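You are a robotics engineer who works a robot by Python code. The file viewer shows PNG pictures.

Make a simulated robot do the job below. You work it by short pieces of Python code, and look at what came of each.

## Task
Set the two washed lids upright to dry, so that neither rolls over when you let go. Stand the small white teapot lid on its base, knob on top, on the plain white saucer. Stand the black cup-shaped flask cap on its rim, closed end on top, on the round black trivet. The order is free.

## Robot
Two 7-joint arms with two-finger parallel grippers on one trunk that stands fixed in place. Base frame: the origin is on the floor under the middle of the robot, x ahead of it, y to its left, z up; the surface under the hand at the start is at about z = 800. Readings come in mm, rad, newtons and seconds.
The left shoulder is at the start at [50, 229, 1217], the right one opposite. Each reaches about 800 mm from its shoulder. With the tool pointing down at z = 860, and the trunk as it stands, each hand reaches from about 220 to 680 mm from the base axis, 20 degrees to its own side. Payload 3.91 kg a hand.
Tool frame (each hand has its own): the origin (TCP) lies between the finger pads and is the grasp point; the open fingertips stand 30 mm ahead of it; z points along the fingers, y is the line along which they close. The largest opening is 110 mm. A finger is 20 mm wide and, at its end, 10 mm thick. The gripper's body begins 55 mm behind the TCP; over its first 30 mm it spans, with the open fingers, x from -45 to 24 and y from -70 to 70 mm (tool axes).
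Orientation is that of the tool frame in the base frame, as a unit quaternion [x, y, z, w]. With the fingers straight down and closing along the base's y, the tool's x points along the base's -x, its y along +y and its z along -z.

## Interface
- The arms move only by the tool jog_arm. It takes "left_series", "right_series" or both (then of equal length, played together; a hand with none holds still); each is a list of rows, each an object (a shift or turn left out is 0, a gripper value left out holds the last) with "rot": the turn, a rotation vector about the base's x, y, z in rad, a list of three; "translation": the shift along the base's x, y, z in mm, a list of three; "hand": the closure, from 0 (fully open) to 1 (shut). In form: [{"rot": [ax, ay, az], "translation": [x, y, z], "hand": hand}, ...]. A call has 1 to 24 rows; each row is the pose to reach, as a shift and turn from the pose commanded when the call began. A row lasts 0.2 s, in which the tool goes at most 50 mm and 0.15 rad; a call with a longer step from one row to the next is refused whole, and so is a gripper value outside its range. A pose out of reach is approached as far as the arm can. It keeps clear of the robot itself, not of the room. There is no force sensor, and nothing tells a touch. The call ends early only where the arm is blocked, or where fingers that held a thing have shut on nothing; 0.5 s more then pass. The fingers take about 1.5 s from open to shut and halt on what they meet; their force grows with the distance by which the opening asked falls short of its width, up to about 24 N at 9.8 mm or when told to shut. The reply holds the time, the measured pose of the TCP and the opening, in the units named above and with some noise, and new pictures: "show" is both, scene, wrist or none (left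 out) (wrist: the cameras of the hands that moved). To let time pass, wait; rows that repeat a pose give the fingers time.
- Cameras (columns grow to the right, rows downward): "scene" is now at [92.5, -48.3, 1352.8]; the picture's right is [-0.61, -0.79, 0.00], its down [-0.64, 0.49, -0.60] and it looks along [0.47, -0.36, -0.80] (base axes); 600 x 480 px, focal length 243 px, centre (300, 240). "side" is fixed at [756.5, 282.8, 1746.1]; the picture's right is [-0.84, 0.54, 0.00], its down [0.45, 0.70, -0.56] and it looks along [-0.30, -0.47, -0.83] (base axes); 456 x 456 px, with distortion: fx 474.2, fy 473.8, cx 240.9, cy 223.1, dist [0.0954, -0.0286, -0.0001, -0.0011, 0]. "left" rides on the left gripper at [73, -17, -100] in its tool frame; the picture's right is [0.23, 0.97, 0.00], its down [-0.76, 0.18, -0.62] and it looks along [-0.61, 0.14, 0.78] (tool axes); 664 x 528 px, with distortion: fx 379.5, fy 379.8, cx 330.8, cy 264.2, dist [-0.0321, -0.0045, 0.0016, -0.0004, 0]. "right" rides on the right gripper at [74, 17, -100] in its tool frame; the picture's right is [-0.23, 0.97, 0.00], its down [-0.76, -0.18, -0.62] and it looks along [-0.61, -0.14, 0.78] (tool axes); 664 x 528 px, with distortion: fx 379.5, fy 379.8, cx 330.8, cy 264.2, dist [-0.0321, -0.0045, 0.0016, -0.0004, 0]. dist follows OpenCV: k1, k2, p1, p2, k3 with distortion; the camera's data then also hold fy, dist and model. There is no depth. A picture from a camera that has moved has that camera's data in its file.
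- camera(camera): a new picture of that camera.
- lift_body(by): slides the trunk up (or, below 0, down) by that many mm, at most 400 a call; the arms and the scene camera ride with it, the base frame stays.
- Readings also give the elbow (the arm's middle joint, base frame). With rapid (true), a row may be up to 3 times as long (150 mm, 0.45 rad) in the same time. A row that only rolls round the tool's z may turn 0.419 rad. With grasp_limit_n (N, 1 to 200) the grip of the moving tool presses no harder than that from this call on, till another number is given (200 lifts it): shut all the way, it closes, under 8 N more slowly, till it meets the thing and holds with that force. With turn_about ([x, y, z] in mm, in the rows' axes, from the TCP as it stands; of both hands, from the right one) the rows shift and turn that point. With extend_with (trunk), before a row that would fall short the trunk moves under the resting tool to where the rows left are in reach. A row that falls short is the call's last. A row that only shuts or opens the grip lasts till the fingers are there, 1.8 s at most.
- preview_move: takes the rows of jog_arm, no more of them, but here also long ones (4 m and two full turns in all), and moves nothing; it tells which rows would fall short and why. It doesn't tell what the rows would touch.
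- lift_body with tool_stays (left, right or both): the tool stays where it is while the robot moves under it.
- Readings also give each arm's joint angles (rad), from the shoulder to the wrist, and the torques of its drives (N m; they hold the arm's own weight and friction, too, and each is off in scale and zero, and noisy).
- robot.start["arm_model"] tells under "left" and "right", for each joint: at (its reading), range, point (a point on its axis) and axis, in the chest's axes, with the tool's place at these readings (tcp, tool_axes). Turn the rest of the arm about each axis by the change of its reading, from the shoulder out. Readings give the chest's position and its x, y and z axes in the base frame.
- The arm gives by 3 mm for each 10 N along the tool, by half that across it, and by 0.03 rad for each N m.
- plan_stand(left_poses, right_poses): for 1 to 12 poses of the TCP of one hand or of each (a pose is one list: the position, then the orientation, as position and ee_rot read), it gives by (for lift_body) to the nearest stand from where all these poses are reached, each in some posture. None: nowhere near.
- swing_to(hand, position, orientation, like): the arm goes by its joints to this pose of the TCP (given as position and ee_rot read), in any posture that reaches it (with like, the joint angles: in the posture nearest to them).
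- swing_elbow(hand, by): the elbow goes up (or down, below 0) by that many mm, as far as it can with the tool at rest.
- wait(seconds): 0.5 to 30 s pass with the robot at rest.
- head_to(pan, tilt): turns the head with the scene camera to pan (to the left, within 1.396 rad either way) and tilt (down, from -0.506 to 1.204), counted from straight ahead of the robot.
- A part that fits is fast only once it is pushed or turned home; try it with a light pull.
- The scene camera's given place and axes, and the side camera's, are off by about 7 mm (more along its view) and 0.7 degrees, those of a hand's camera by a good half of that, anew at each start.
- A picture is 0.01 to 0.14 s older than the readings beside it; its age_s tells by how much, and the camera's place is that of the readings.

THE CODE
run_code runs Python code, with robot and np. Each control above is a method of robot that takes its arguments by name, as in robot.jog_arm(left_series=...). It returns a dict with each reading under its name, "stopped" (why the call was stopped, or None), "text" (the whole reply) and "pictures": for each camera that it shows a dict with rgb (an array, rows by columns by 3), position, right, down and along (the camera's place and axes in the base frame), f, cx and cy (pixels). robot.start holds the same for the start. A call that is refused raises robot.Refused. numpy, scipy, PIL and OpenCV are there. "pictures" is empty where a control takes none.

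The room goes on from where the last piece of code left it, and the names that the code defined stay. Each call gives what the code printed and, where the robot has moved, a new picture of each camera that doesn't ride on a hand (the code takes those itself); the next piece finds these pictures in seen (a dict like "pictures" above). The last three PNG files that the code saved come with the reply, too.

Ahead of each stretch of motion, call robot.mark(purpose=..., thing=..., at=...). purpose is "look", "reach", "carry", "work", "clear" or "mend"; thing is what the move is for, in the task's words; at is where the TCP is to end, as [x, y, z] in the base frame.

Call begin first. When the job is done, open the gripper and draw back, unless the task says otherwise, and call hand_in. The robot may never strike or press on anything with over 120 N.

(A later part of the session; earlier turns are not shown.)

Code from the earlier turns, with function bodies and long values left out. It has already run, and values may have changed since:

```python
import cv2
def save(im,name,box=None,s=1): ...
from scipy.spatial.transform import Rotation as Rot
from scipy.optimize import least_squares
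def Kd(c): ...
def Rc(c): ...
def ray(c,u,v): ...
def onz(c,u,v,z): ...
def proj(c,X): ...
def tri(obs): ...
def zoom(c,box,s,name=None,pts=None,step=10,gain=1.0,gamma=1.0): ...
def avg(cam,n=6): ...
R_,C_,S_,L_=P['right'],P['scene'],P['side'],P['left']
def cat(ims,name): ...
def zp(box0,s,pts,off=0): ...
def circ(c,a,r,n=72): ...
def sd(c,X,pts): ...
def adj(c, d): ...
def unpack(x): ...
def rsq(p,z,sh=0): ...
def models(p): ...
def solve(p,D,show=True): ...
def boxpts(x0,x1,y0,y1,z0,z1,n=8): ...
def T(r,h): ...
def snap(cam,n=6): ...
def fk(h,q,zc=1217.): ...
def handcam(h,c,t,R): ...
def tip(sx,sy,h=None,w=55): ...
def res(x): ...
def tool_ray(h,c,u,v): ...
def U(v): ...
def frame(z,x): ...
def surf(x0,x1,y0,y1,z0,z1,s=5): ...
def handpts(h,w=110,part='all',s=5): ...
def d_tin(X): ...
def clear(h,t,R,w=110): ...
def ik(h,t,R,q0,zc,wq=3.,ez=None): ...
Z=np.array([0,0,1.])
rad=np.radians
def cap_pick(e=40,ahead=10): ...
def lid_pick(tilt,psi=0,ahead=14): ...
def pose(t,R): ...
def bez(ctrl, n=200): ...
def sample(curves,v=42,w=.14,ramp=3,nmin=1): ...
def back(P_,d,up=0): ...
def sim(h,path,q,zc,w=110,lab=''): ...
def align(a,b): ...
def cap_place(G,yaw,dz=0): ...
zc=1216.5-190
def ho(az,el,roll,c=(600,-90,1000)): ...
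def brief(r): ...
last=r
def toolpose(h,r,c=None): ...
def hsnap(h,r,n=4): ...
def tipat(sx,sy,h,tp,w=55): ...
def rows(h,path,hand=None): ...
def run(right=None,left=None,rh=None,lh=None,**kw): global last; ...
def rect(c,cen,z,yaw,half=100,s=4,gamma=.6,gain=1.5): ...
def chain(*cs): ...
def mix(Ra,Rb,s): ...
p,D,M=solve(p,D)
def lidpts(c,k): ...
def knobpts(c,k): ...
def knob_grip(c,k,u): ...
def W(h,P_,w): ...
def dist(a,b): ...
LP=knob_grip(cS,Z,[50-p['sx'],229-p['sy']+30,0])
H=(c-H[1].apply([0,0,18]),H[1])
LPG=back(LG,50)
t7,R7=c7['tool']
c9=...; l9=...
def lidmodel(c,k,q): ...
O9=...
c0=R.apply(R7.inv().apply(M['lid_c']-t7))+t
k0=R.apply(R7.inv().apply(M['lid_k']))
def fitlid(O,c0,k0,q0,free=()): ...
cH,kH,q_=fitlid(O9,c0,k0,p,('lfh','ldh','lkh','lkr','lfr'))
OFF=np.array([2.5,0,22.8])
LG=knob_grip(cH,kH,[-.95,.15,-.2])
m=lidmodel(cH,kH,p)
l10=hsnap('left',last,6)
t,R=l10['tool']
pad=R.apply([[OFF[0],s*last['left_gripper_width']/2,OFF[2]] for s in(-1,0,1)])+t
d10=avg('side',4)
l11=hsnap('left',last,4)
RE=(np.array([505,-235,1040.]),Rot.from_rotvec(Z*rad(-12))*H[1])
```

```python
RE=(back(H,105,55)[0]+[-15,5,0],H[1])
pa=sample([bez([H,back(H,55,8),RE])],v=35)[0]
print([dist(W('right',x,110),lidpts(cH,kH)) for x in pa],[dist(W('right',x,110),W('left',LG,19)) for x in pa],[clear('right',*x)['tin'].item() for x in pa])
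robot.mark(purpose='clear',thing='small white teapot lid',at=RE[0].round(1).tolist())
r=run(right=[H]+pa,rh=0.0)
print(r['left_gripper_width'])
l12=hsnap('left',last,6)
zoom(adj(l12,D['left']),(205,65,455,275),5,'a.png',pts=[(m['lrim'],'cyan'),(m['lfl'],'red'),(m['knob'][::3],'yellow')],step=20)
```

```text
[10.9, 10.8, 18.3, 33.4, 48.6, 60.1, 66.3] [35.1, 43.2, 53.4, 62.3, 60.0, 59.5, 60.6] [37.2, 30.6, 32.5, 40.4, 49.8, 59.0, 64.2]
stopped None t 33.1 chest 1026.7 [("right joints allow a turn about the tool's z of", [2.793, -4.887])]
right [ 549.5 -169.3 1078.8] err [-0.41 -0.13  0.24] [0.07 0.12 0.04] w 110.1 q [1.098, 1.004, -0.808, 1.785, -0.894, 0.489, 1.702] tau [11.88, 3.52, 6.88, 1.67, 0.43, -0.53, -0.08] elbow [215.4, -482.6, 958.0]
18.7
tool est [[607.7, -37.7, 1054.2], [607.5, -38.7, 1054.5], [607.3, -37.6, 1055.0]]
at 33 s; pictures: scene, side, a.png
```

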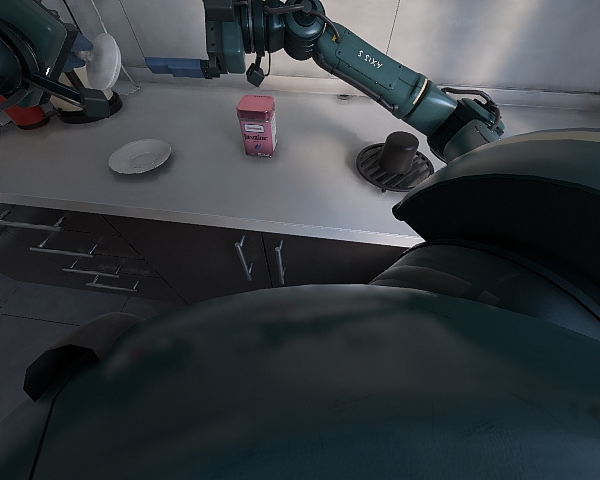

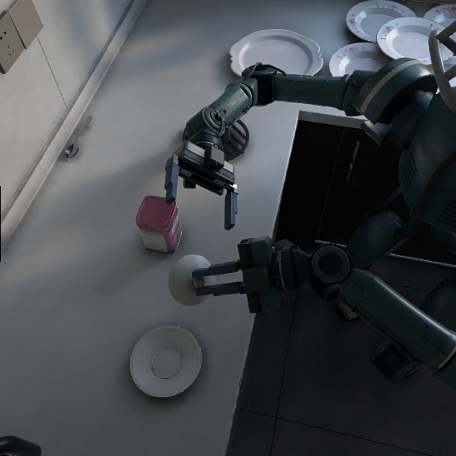

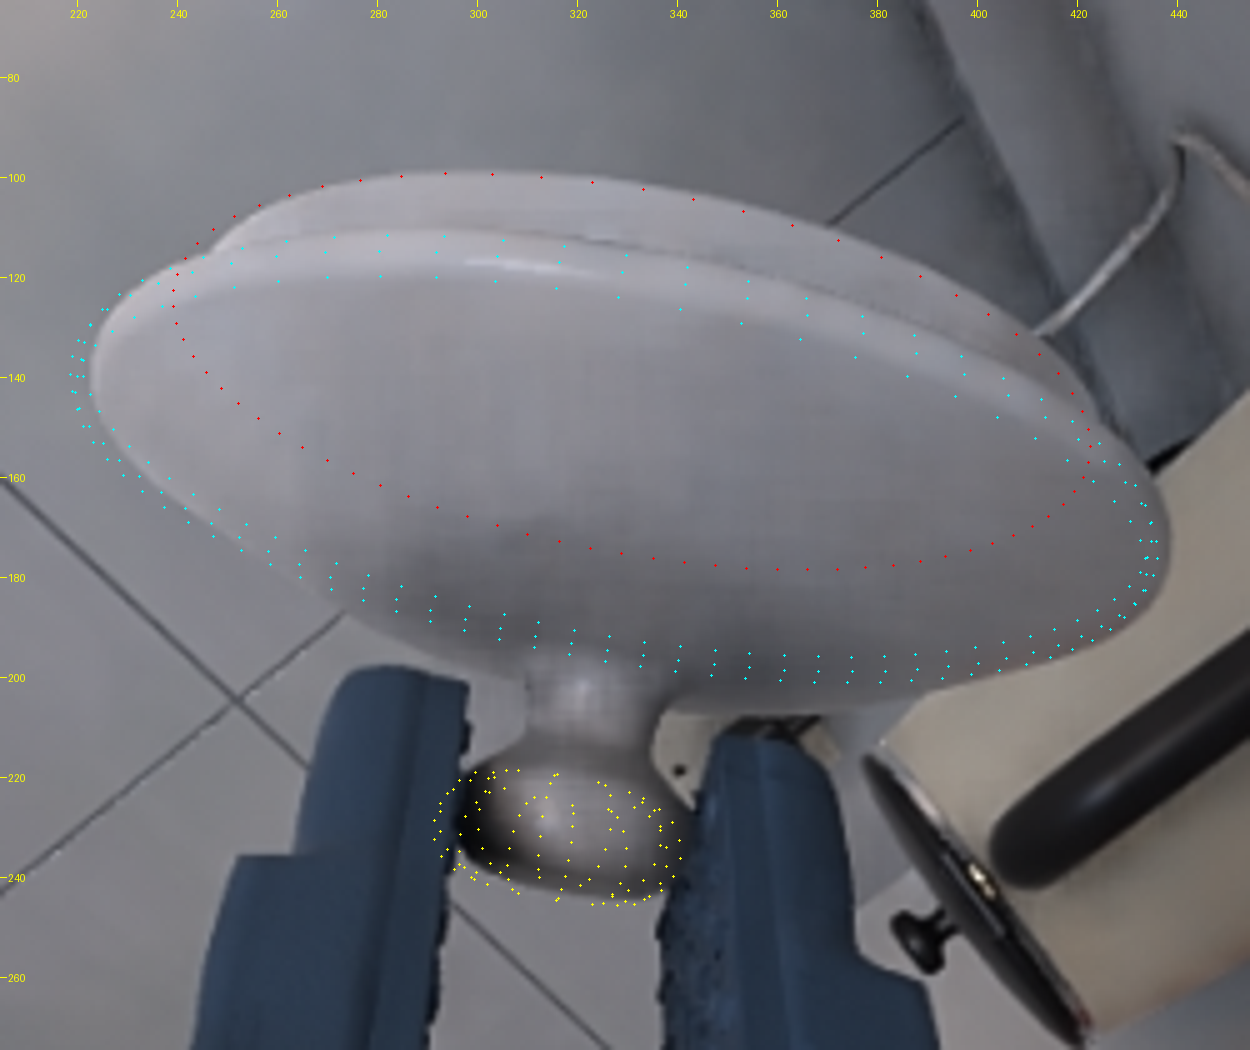

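```python
t,R=l12['tool'];cT=R.inv().apply(cH-t);kT=R.inv().apply(kH);cT[1]-=(cT+kT*p['lkh'])[1];print(cT,kT)
def lid_place(hs):
    R=align(LP[1].apply(kT),Z)*LP[1];return np.array([p['sx'],p['sy'],p['tz']+hs+p['lfh']])-R.apply(cT),R
LH=lid_place(7+14)
pa=sample([bez([LG,(LG[0]+[45,5,-25],mix(LG[1],LH[1],.4)),back(LH,0,70),LH])],v=32,w=.11)[0]
LT=lidpts(cT,kT)
print(len(pa),min(dist(W('right',RE,110),np.vstack([W('left',x,19),x[1].apply(LT)+x[0]])) for x in pa),clear('left',*lid_place(5),19))
pv=robot.preview_move(left_series=rows('left',pa+[lid_place(3)]))['text'];print(pv)
if pv.startswith('every'):
    robot.mark(purpose='carry',thing='small white teapot lid',at=lid_place(7)[0].round(1).tolist())
    r=run(left=pa)
    l13=hsnap('left',last,6);t,R=l13['tool'];m=lidmodel(R.apply(cT)+t,R.apply(kT),p)
    ov=[(m['lrim'],'cyan'),(m['lfl'],'red'),(M['srim'],'lime'),(M['sin'],'lime')]
    zoom(adj(l13,D['left']),(130,0,530,280),3,'a.png',pts=ov,step=20,gain=1.3)
    s13=avg('scene',4);d13=avg('side',4)
    cat([zoom(adj(s13,D['scene']),(90,110,190,190),8,pts=ov,gain=1.3),zoom(adj(d13,D['side']),(115,315,215,405),8,pts=ov,gain=1.8)],'b.png')
```

```text
[21.69 -0.   39.65] [-0.74  0.   -0.67]
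12 60.7 {'tin': np.float64(185.2), 'table': np.float64(28.5)}
every row is in reach
stopped None t 35.8 chest 1026.7 [("left joints allow a turn about the tool's z of", [0.524, -5.934])]
left [707.7 -44.7 871.5] err [ 0.34 -0.41 -0.81] [ 0.12 -0.    0.06] w 18.7 q [1.595, 0.026, -1.749, 0.85, -1.878, 0.703, -2.532] tau [17.09, 1.69, 4.47, -1.42, -0.34, -0.82, -0.08] elbow [361.9, 218.4, 1029.7]
tool est [[707.7, -44.7, 871.5], [708.5, -46.9, 871.4], [707.9, -44.8, 871.3]]
at 36 s; pictures: scene, side, a.png, b.png
```

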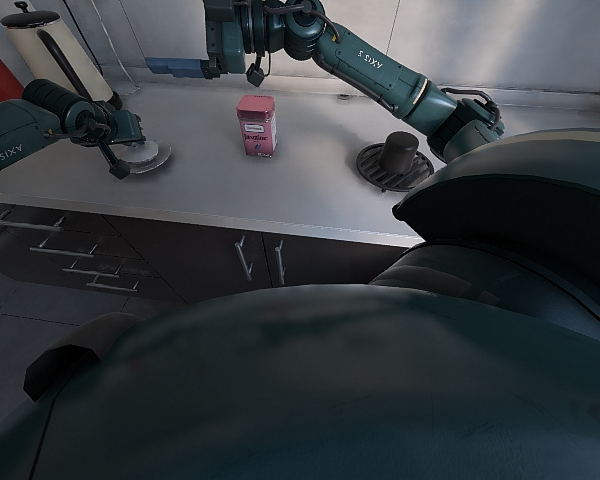

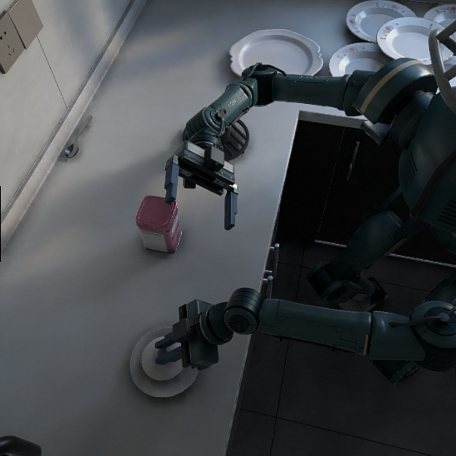

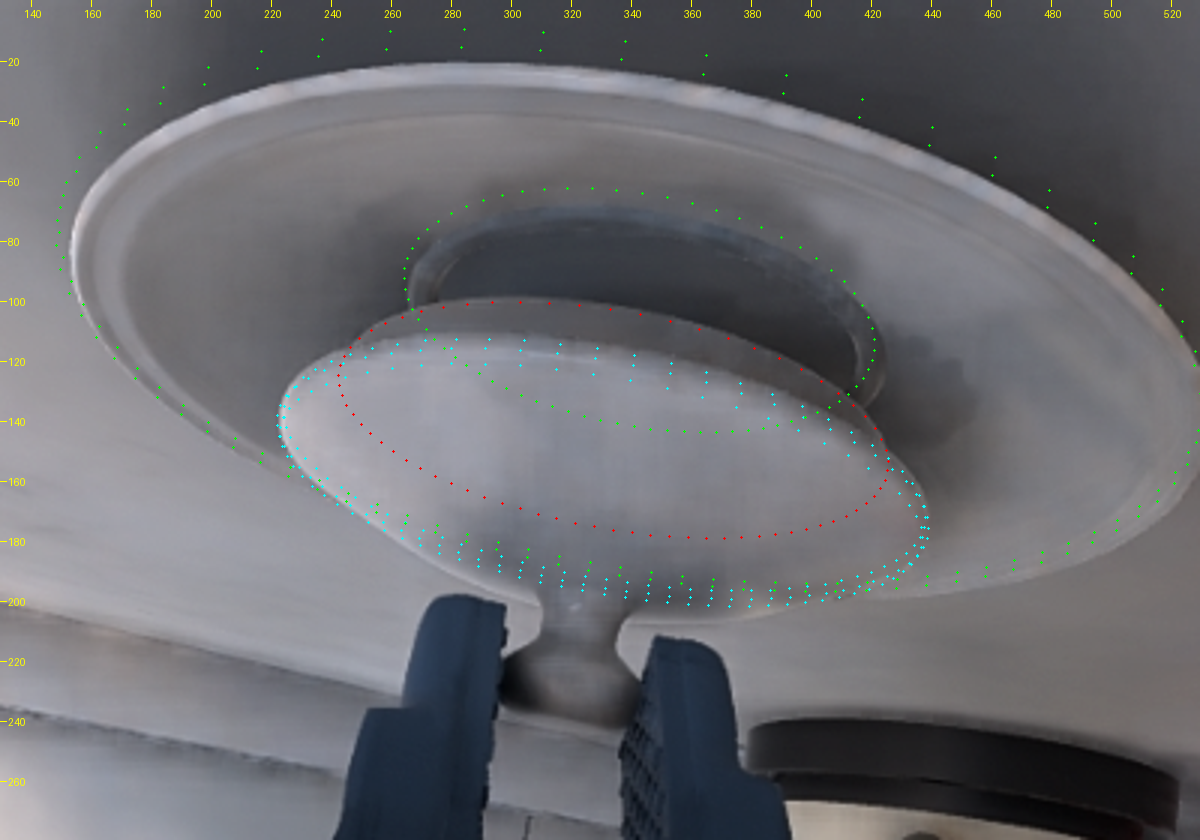

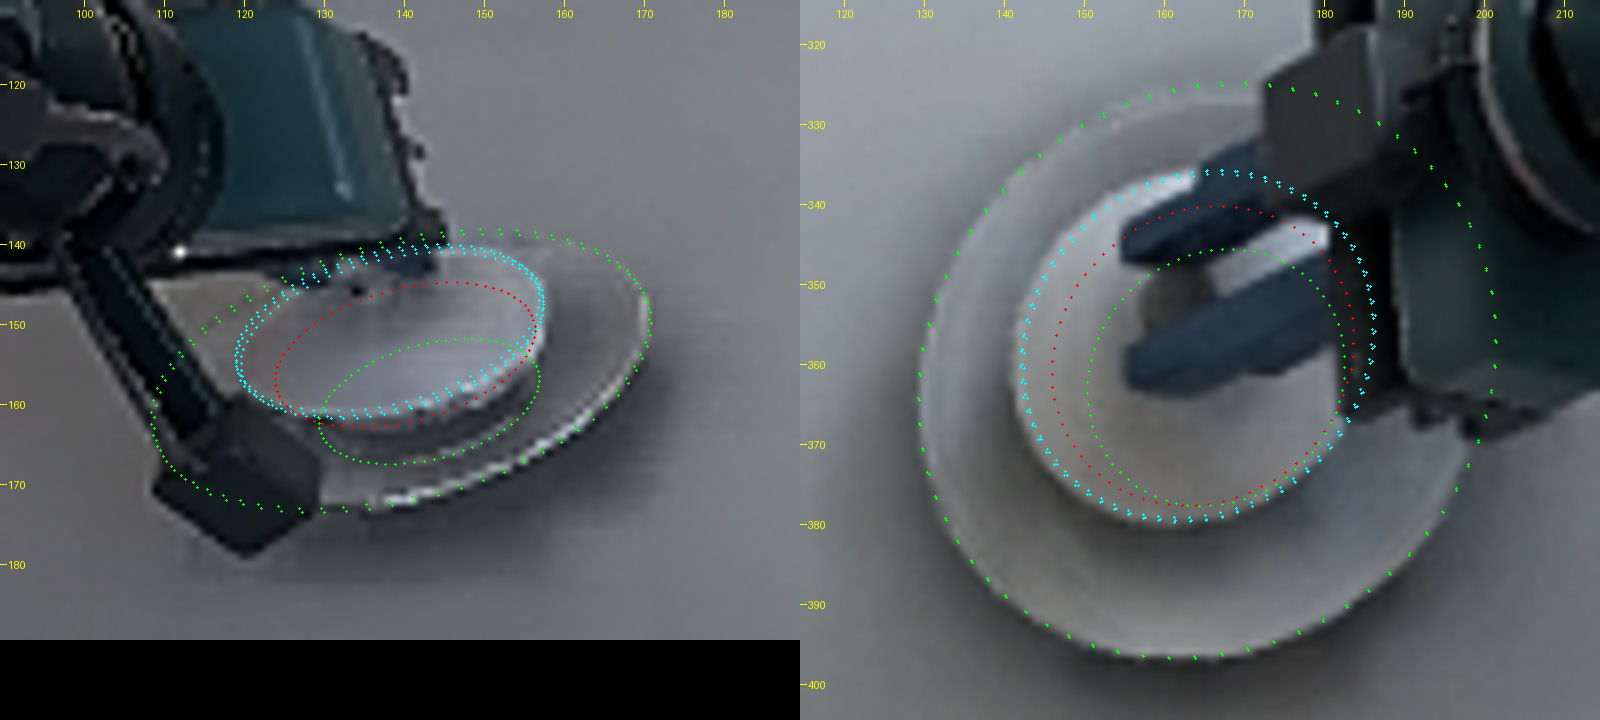

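```python
k13=adj(l13,D['left'])
rim=zp((130,0),3,[(69,255),(90,190),(170,125),(300,82),(480,62),(660,77),(820,115),(980,177),(1110,255),(1185,340),(1185,480),(1100,550),(980,587),(900,597),(250,460),(160,395),(95,325)])
inn=zp((130,0),3,[(407,290),(430,245),(500,213),(590,205),(700,222),(800,270),(865,325),(886,370)])
s=least_squares(lambda x:sd(k13,M['srim']+x,rim),np.zeros(3));print('rim shift',s.x,s.fun.round(1));ds=s.x
s=least_squares(lambda x:sd(k13,circ([p['sx']+ds[0],p['sy']+ds[1],x[0]],Z,x[1]),inn),[806.,31.5]);print('inner',s.x,s.fun.round(1))
t,R=l13['tool'];print('flange centre',R.apply(cT-kT*p['lfh'])+t,R.apply(kT),'saucer',p['sx']+ds[0],p['sy']+ds[1],p['tz']+p['sh']+ds[2])
```

```text
rim shift [2.32 0.63 0.83] [ 1.8  1.  -0.9 -1.5 -0.2  0.1 -0.3 -0.2  0.9  0.8 -0.6 -0.3  0.   0.1 -0.4 -1.5 -0.5]
inner [806.23  32.39] [ 0.3  1.2  1.3  1.2  0.5 -2.3 -2.3  0.2]
flange centre [721.62 -51.66 820.44] [-0. -0.  1.] saucer 723.2293354814158 -49.917861444378204 819.8166239413423
at 36 s; pictures: none, as the robot has not moved
```

```python
LD=(LH[0]+[1.4,1.5,-13.8],LH[1])
r=run(left=sample([bez([LH,(LD[0]+[0,0,7],LH[1]),LD])],v=6,ramp=2)[0])
l14=hsnap('left',last,6);t,R=l14['tool'];m=lidmodel(R.apply(cT)+t,R.apply(kT),p)
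print('flange centre',R.apply(cT-kT*p['lfh'])+t,R.apply(kT))
ov=[(m['lrim'],'cyan'),(m['lfl'],'red'),(M['srim']+ds,'lime')]
zoom(adj(l14,D['left']),(110,30,550,280),3,'a.png',pts=ov,step=20,gain=1.3)
```

```text
stopped None t 36.9 chest 1026.8 [("left joints allow a turn about the tool's z of", [0.524, -5.934])]
left [709.2 -43.3 861. ] err [ 0.44 -0.51  2.49] [-0.03 -0.49  0.16] w 18.7 q [1.576, 0.024, -1.758, 0.841, -1.894, 0.677, -2.525] tau [13.67, 1.4, 3.26, -1.43, -0.01, -0.4, -0.11] elbow [359.5, 218.2, 1025.9]
tool est [[709.2, -43.3, 861.0], [709.8, -44.5, 860.5], [709.5, -44.1, 860.7]]
flange centre [723.46 -50.32 809.89] [-0.01  0.    1.  ]
at 37 s; pictures: scene, side, a.png
```

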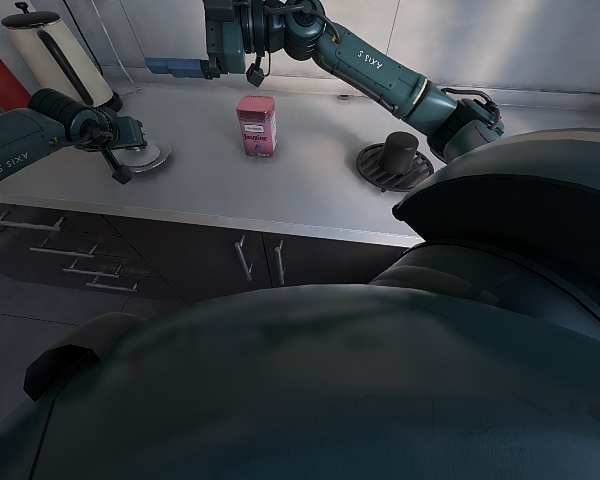

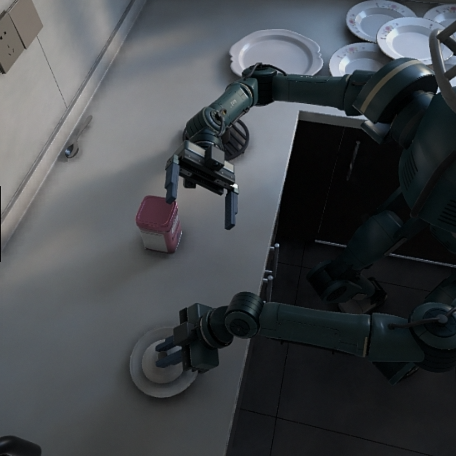

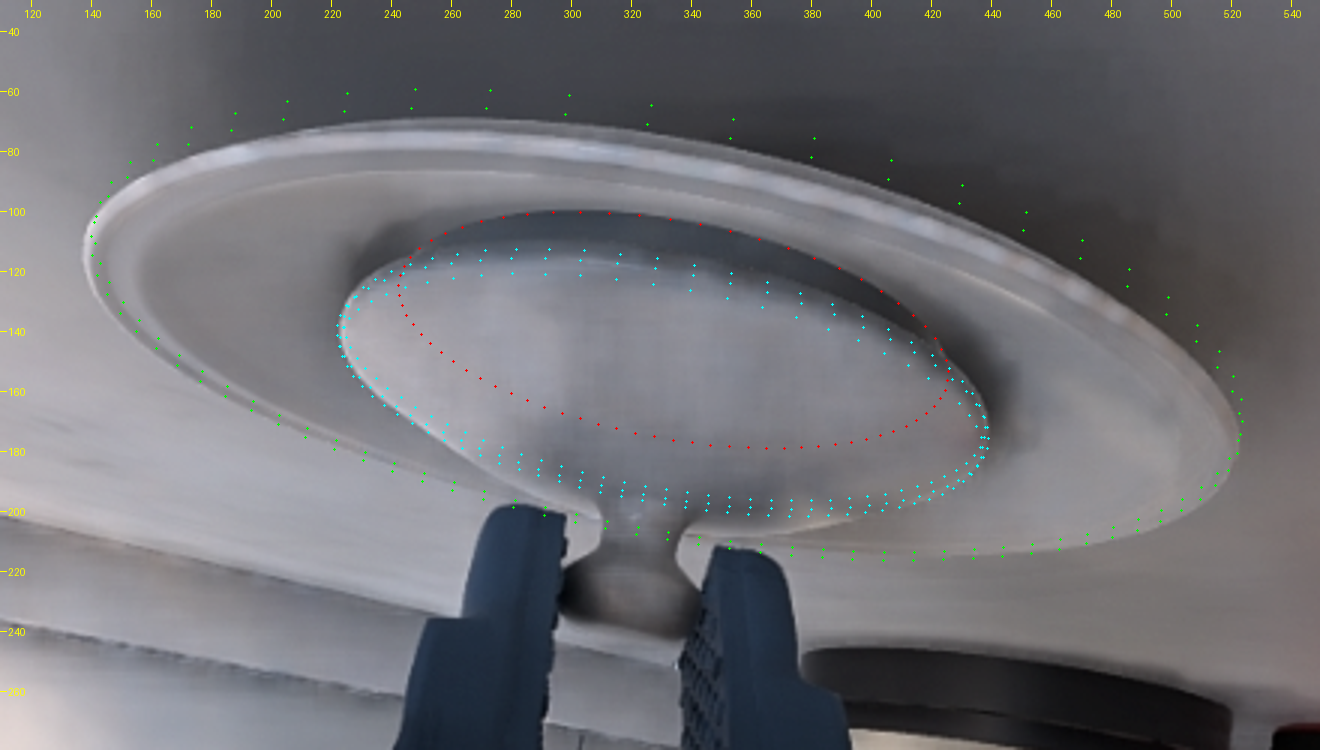

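```python
L0=(LD[0]+[0,0,2.6],LD[1]);LE=back(L0,130,45)
pa=sample([bez([L0,back(L0,50,15),LE])],v=35)[0]
robot.mark(purpose='clear',thing='small white teapot lid',at=LE[0].round(1).tolist())
r=run(left=[L0,L0]+pa,lh=[1.0,.55]+list(np.linspace(.45,0,len(pa))))
l15=hsnap('left',last,4);s15=avg('scene',4);d15=avg('side',4)
cF=np.array([723.3,-50.1,809+p['lfh']]);m=lidmodel(cF,Z,p)
zoom(adj(l15,D['left']),(200,0,460,130),5,'a.png',pts=[(m['lrim'][::2],'cyan'),(m['knob'][::6],'yellow'),(M['srim']+ds,'lime')],step=20,gain=1.3)
zoom(s15,(90,85,450,205),5,'b.png',step=50,gamma=.8)
cat([zoom(S_,(100,90,280,410),3,step=50,gain=1.6),zoom(d15,(100,90,280,410),3,step=50,gain=1.6)],'c.png')
```

```text
stopped None t 39.8 chest 1026.5 [("left joints allow a turn about the tool's z of", [0.698, -5.934])]
left [621.8  -1.5 992.5] err [ 0.71  0.85 -0.67] [-0.06 -0.12  0.1 ] w 109.4 q [1.881, 0.339, -1.721, 1.447, -1.874, 0.935, -2.281] tau [14.59, 1.23, 6.13, -2.96, -0.31, -0.51, -0.15] elbow [335.1, 313.0, 1116.3]
tool est [[621.8, -1.5, 992.5], [620.6, -3.3, 991.8], [621.0, -1.8, 991.9]]
at 40 s; pictures: scene, side, a.png, b.png, c.png
```

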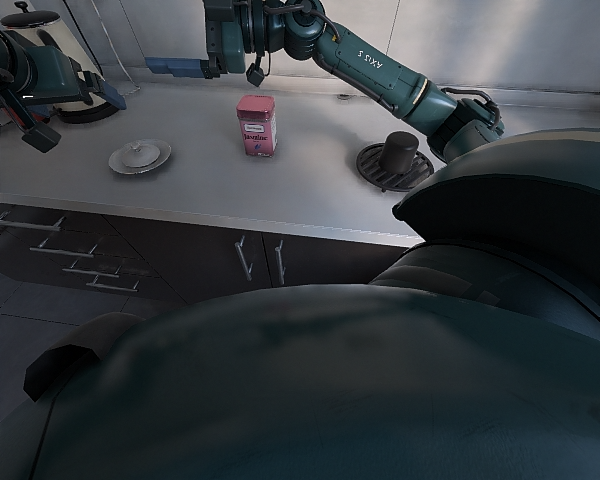

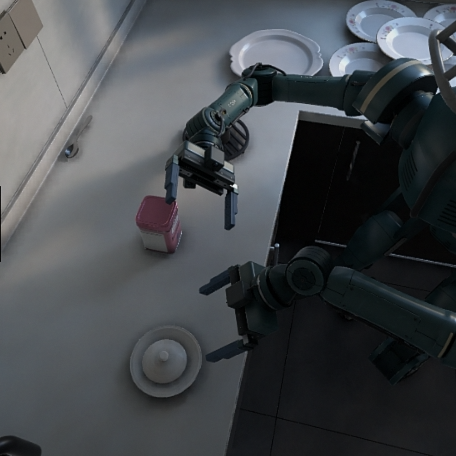

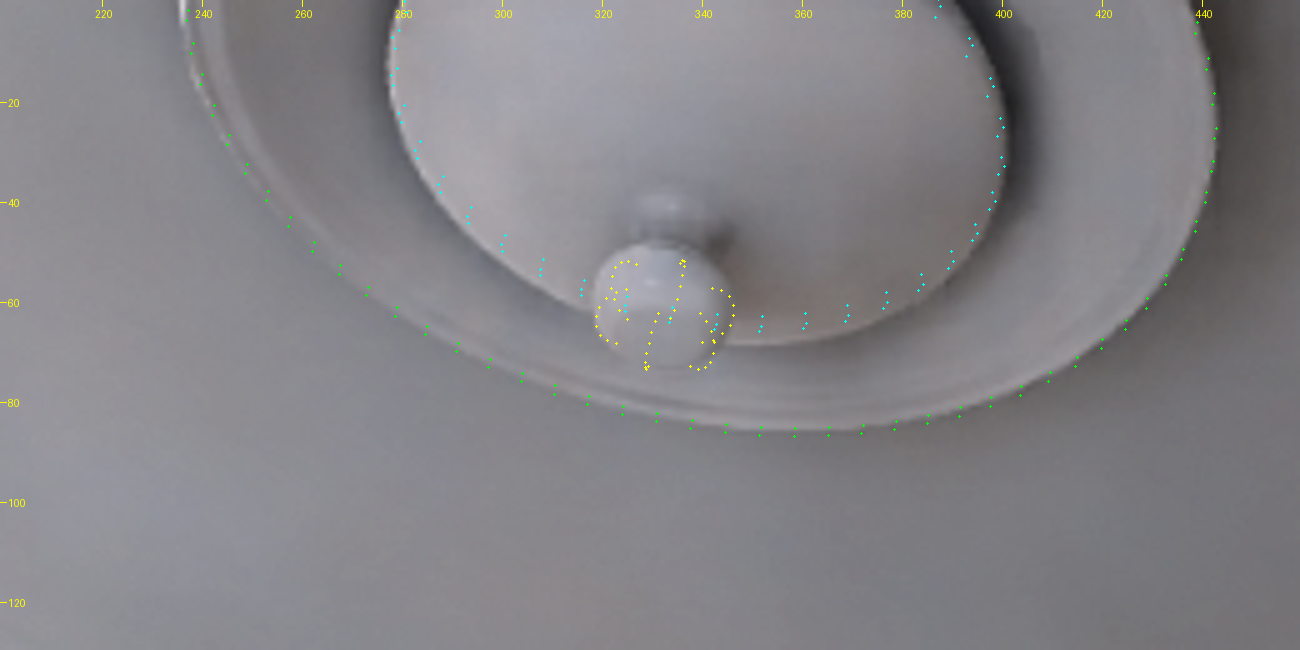

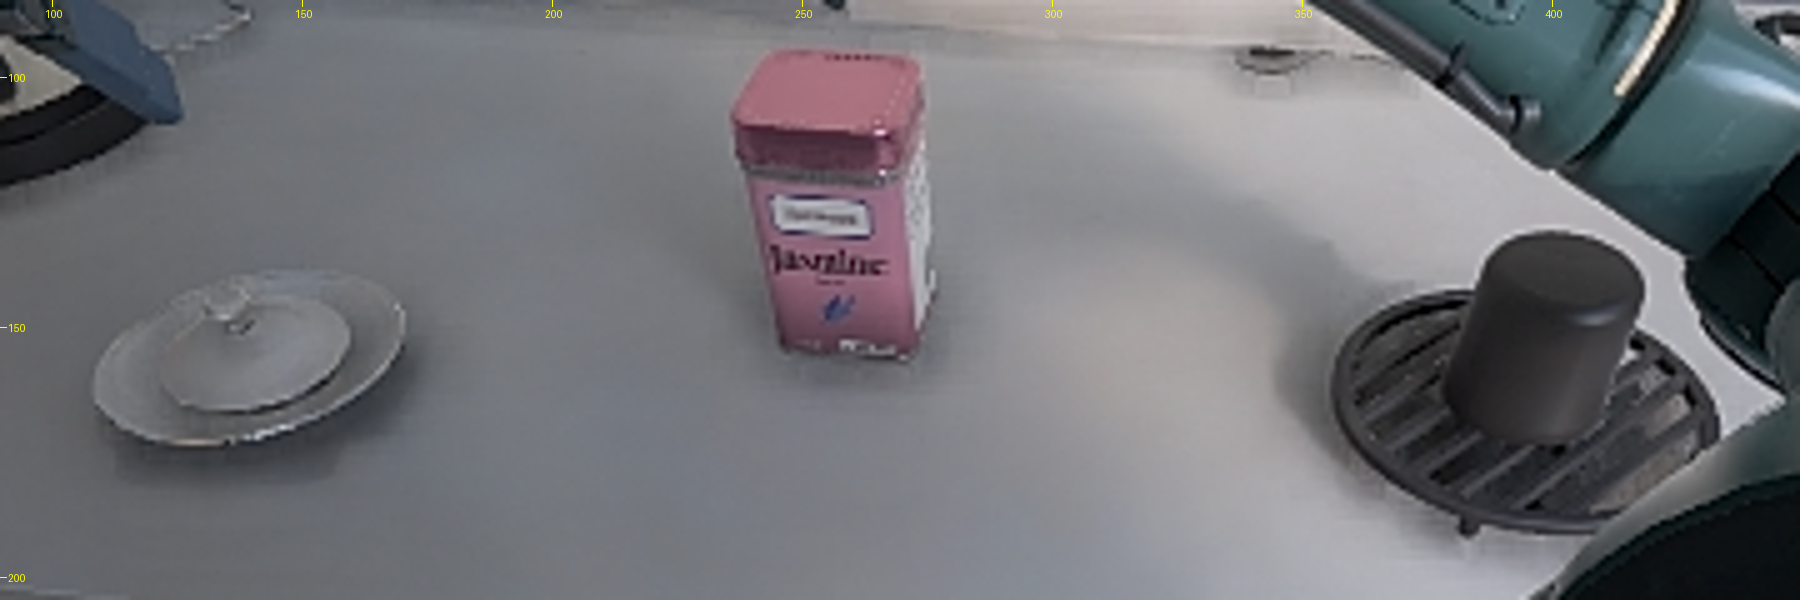

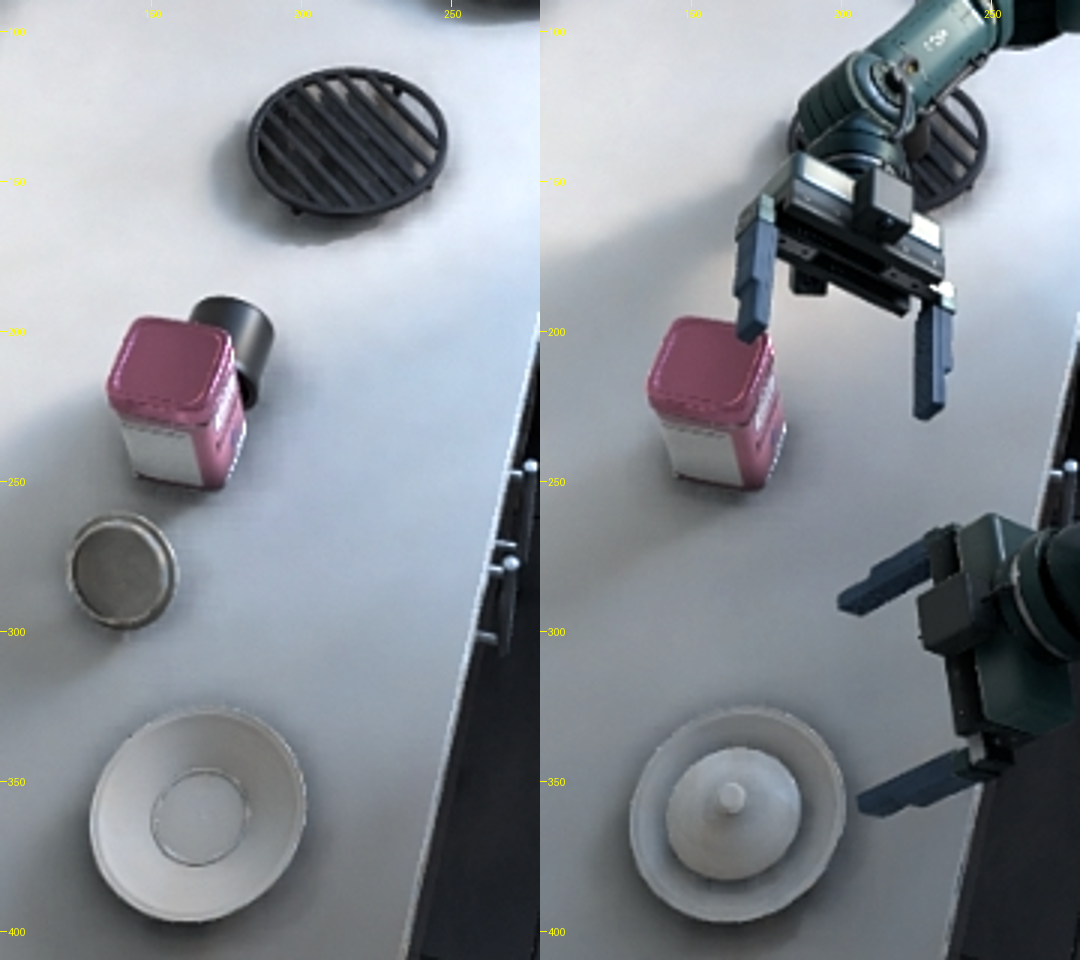

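```python
k15=adj(l15,D['left'])
O=[(k15,'lrim',zp((200,0),5,[(398,5),(386,65),(405,145),(460,220),(530,280),(585,310),(740,346),(820,342),(900,316),(970,260),(1006,170),(995,85),(950,10)]),.7),
(k15,'knob',zp((200,0),5,[(592,300),(608,260),(610,345),(665,367),(715,352),(733,315),(718,265)]),.7),
(adj(d15,D['side']),'lrim',zp((100,90),3,[(667,818),(685,770),(738,746),(783,763),(801,808),(782,858),(730,880),(685,862)],540),.7),
(adj(s15,D['scene']),'lrim',zp((90,85),5,[(160,378),(180,404),(230,412),(290,397),(338,365),(352,330),(335,303),(290,295)]),.7)]
fitlid(O,cF,Z,p);
```

```text
shift [ 0.05 -0.15  0.05] k [-0.07  0.01  1.  ] 3.9 {} rms 0.91
at 40 s; pictures: none, as the robot has not moved
```

```python
cE,kE,_=fitlid(O,cF,Z,p);m=lidmodel(cE,kE,p)
l16=hsnap('left',last,6);s16=avg('scene',8);d16=avg('side',8)
g=lambda c:cv2.cvtColor(c['rgb'],cv2.COLOR_RGB2GRAY)[0:90,260:420].astype('f')
print('shift between pictures',cv2.phaseCorrelate(g(l15),g(l16)))
ov=[(m['lrim'][72:144:3],'cyan'),(m['knob'][144:180:4],'yellow'),(M['srim'][:72:2],'lime')]
cat([zoom(adj(s16,D['scene']),(100,128,180,182),11,pts=ov,gain=1.5),zoom(adj(d16,D['side']),(122,318,210,402),9,pts=ov,gain=1.9)],'a.png')
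```

```text
shift [ 0.05 -0.15  0.05] k [-0.07  0.01  1.  ] 3.9 {} rms 0.91
tool est [[621.8, -1.5, 992.5], [620.6, -3.3, 991.8], [621.0, -1.8, 991.9]]
shift between pictures ((-0.00022189927727822578, -0.012975216217938623), 0.9965071896711986)
at 40 s; pictures: a.png
```

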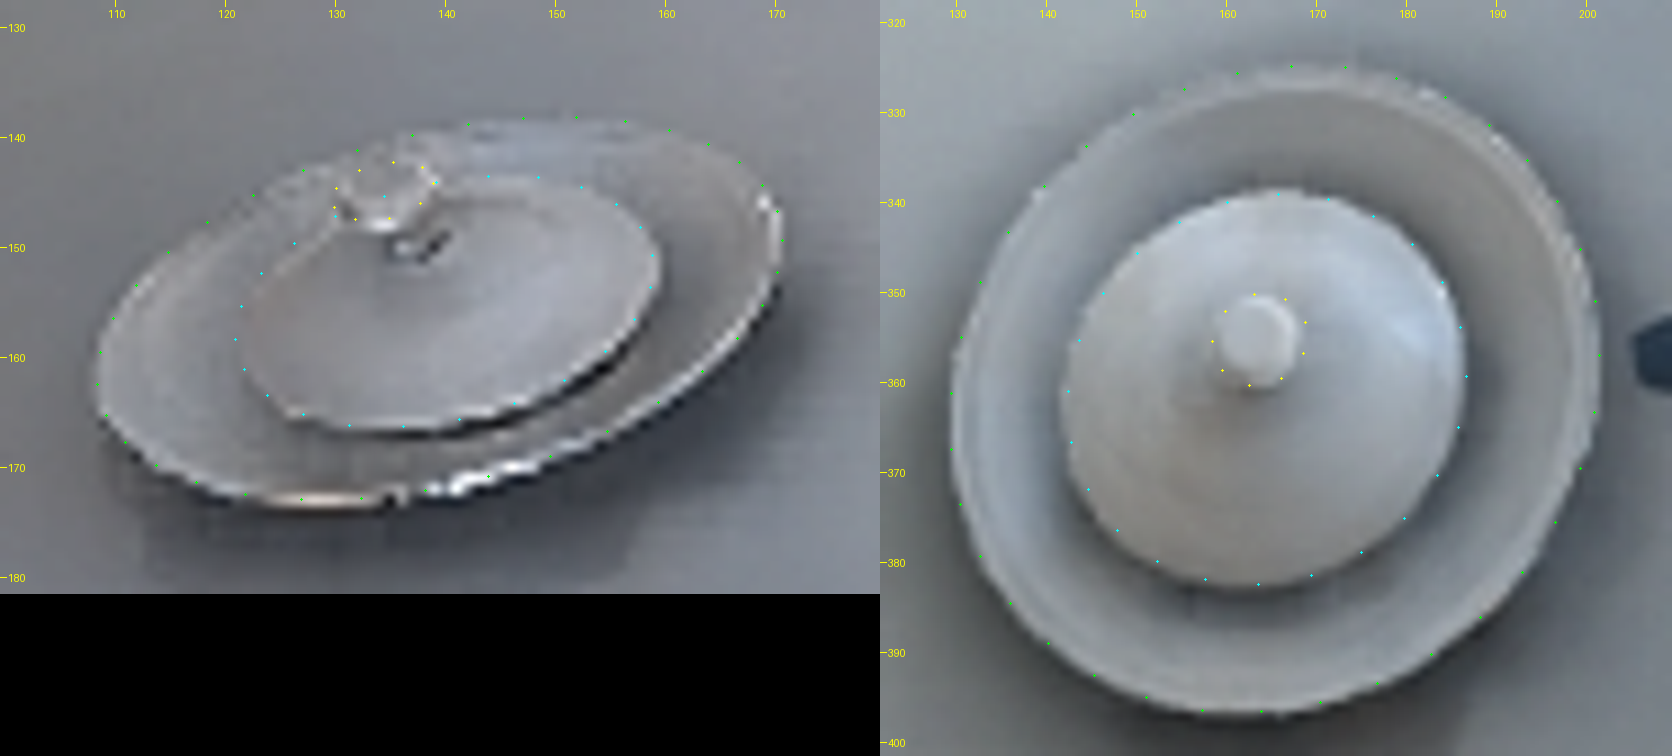

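Request:
hand_in()

```text
Handed in.
```

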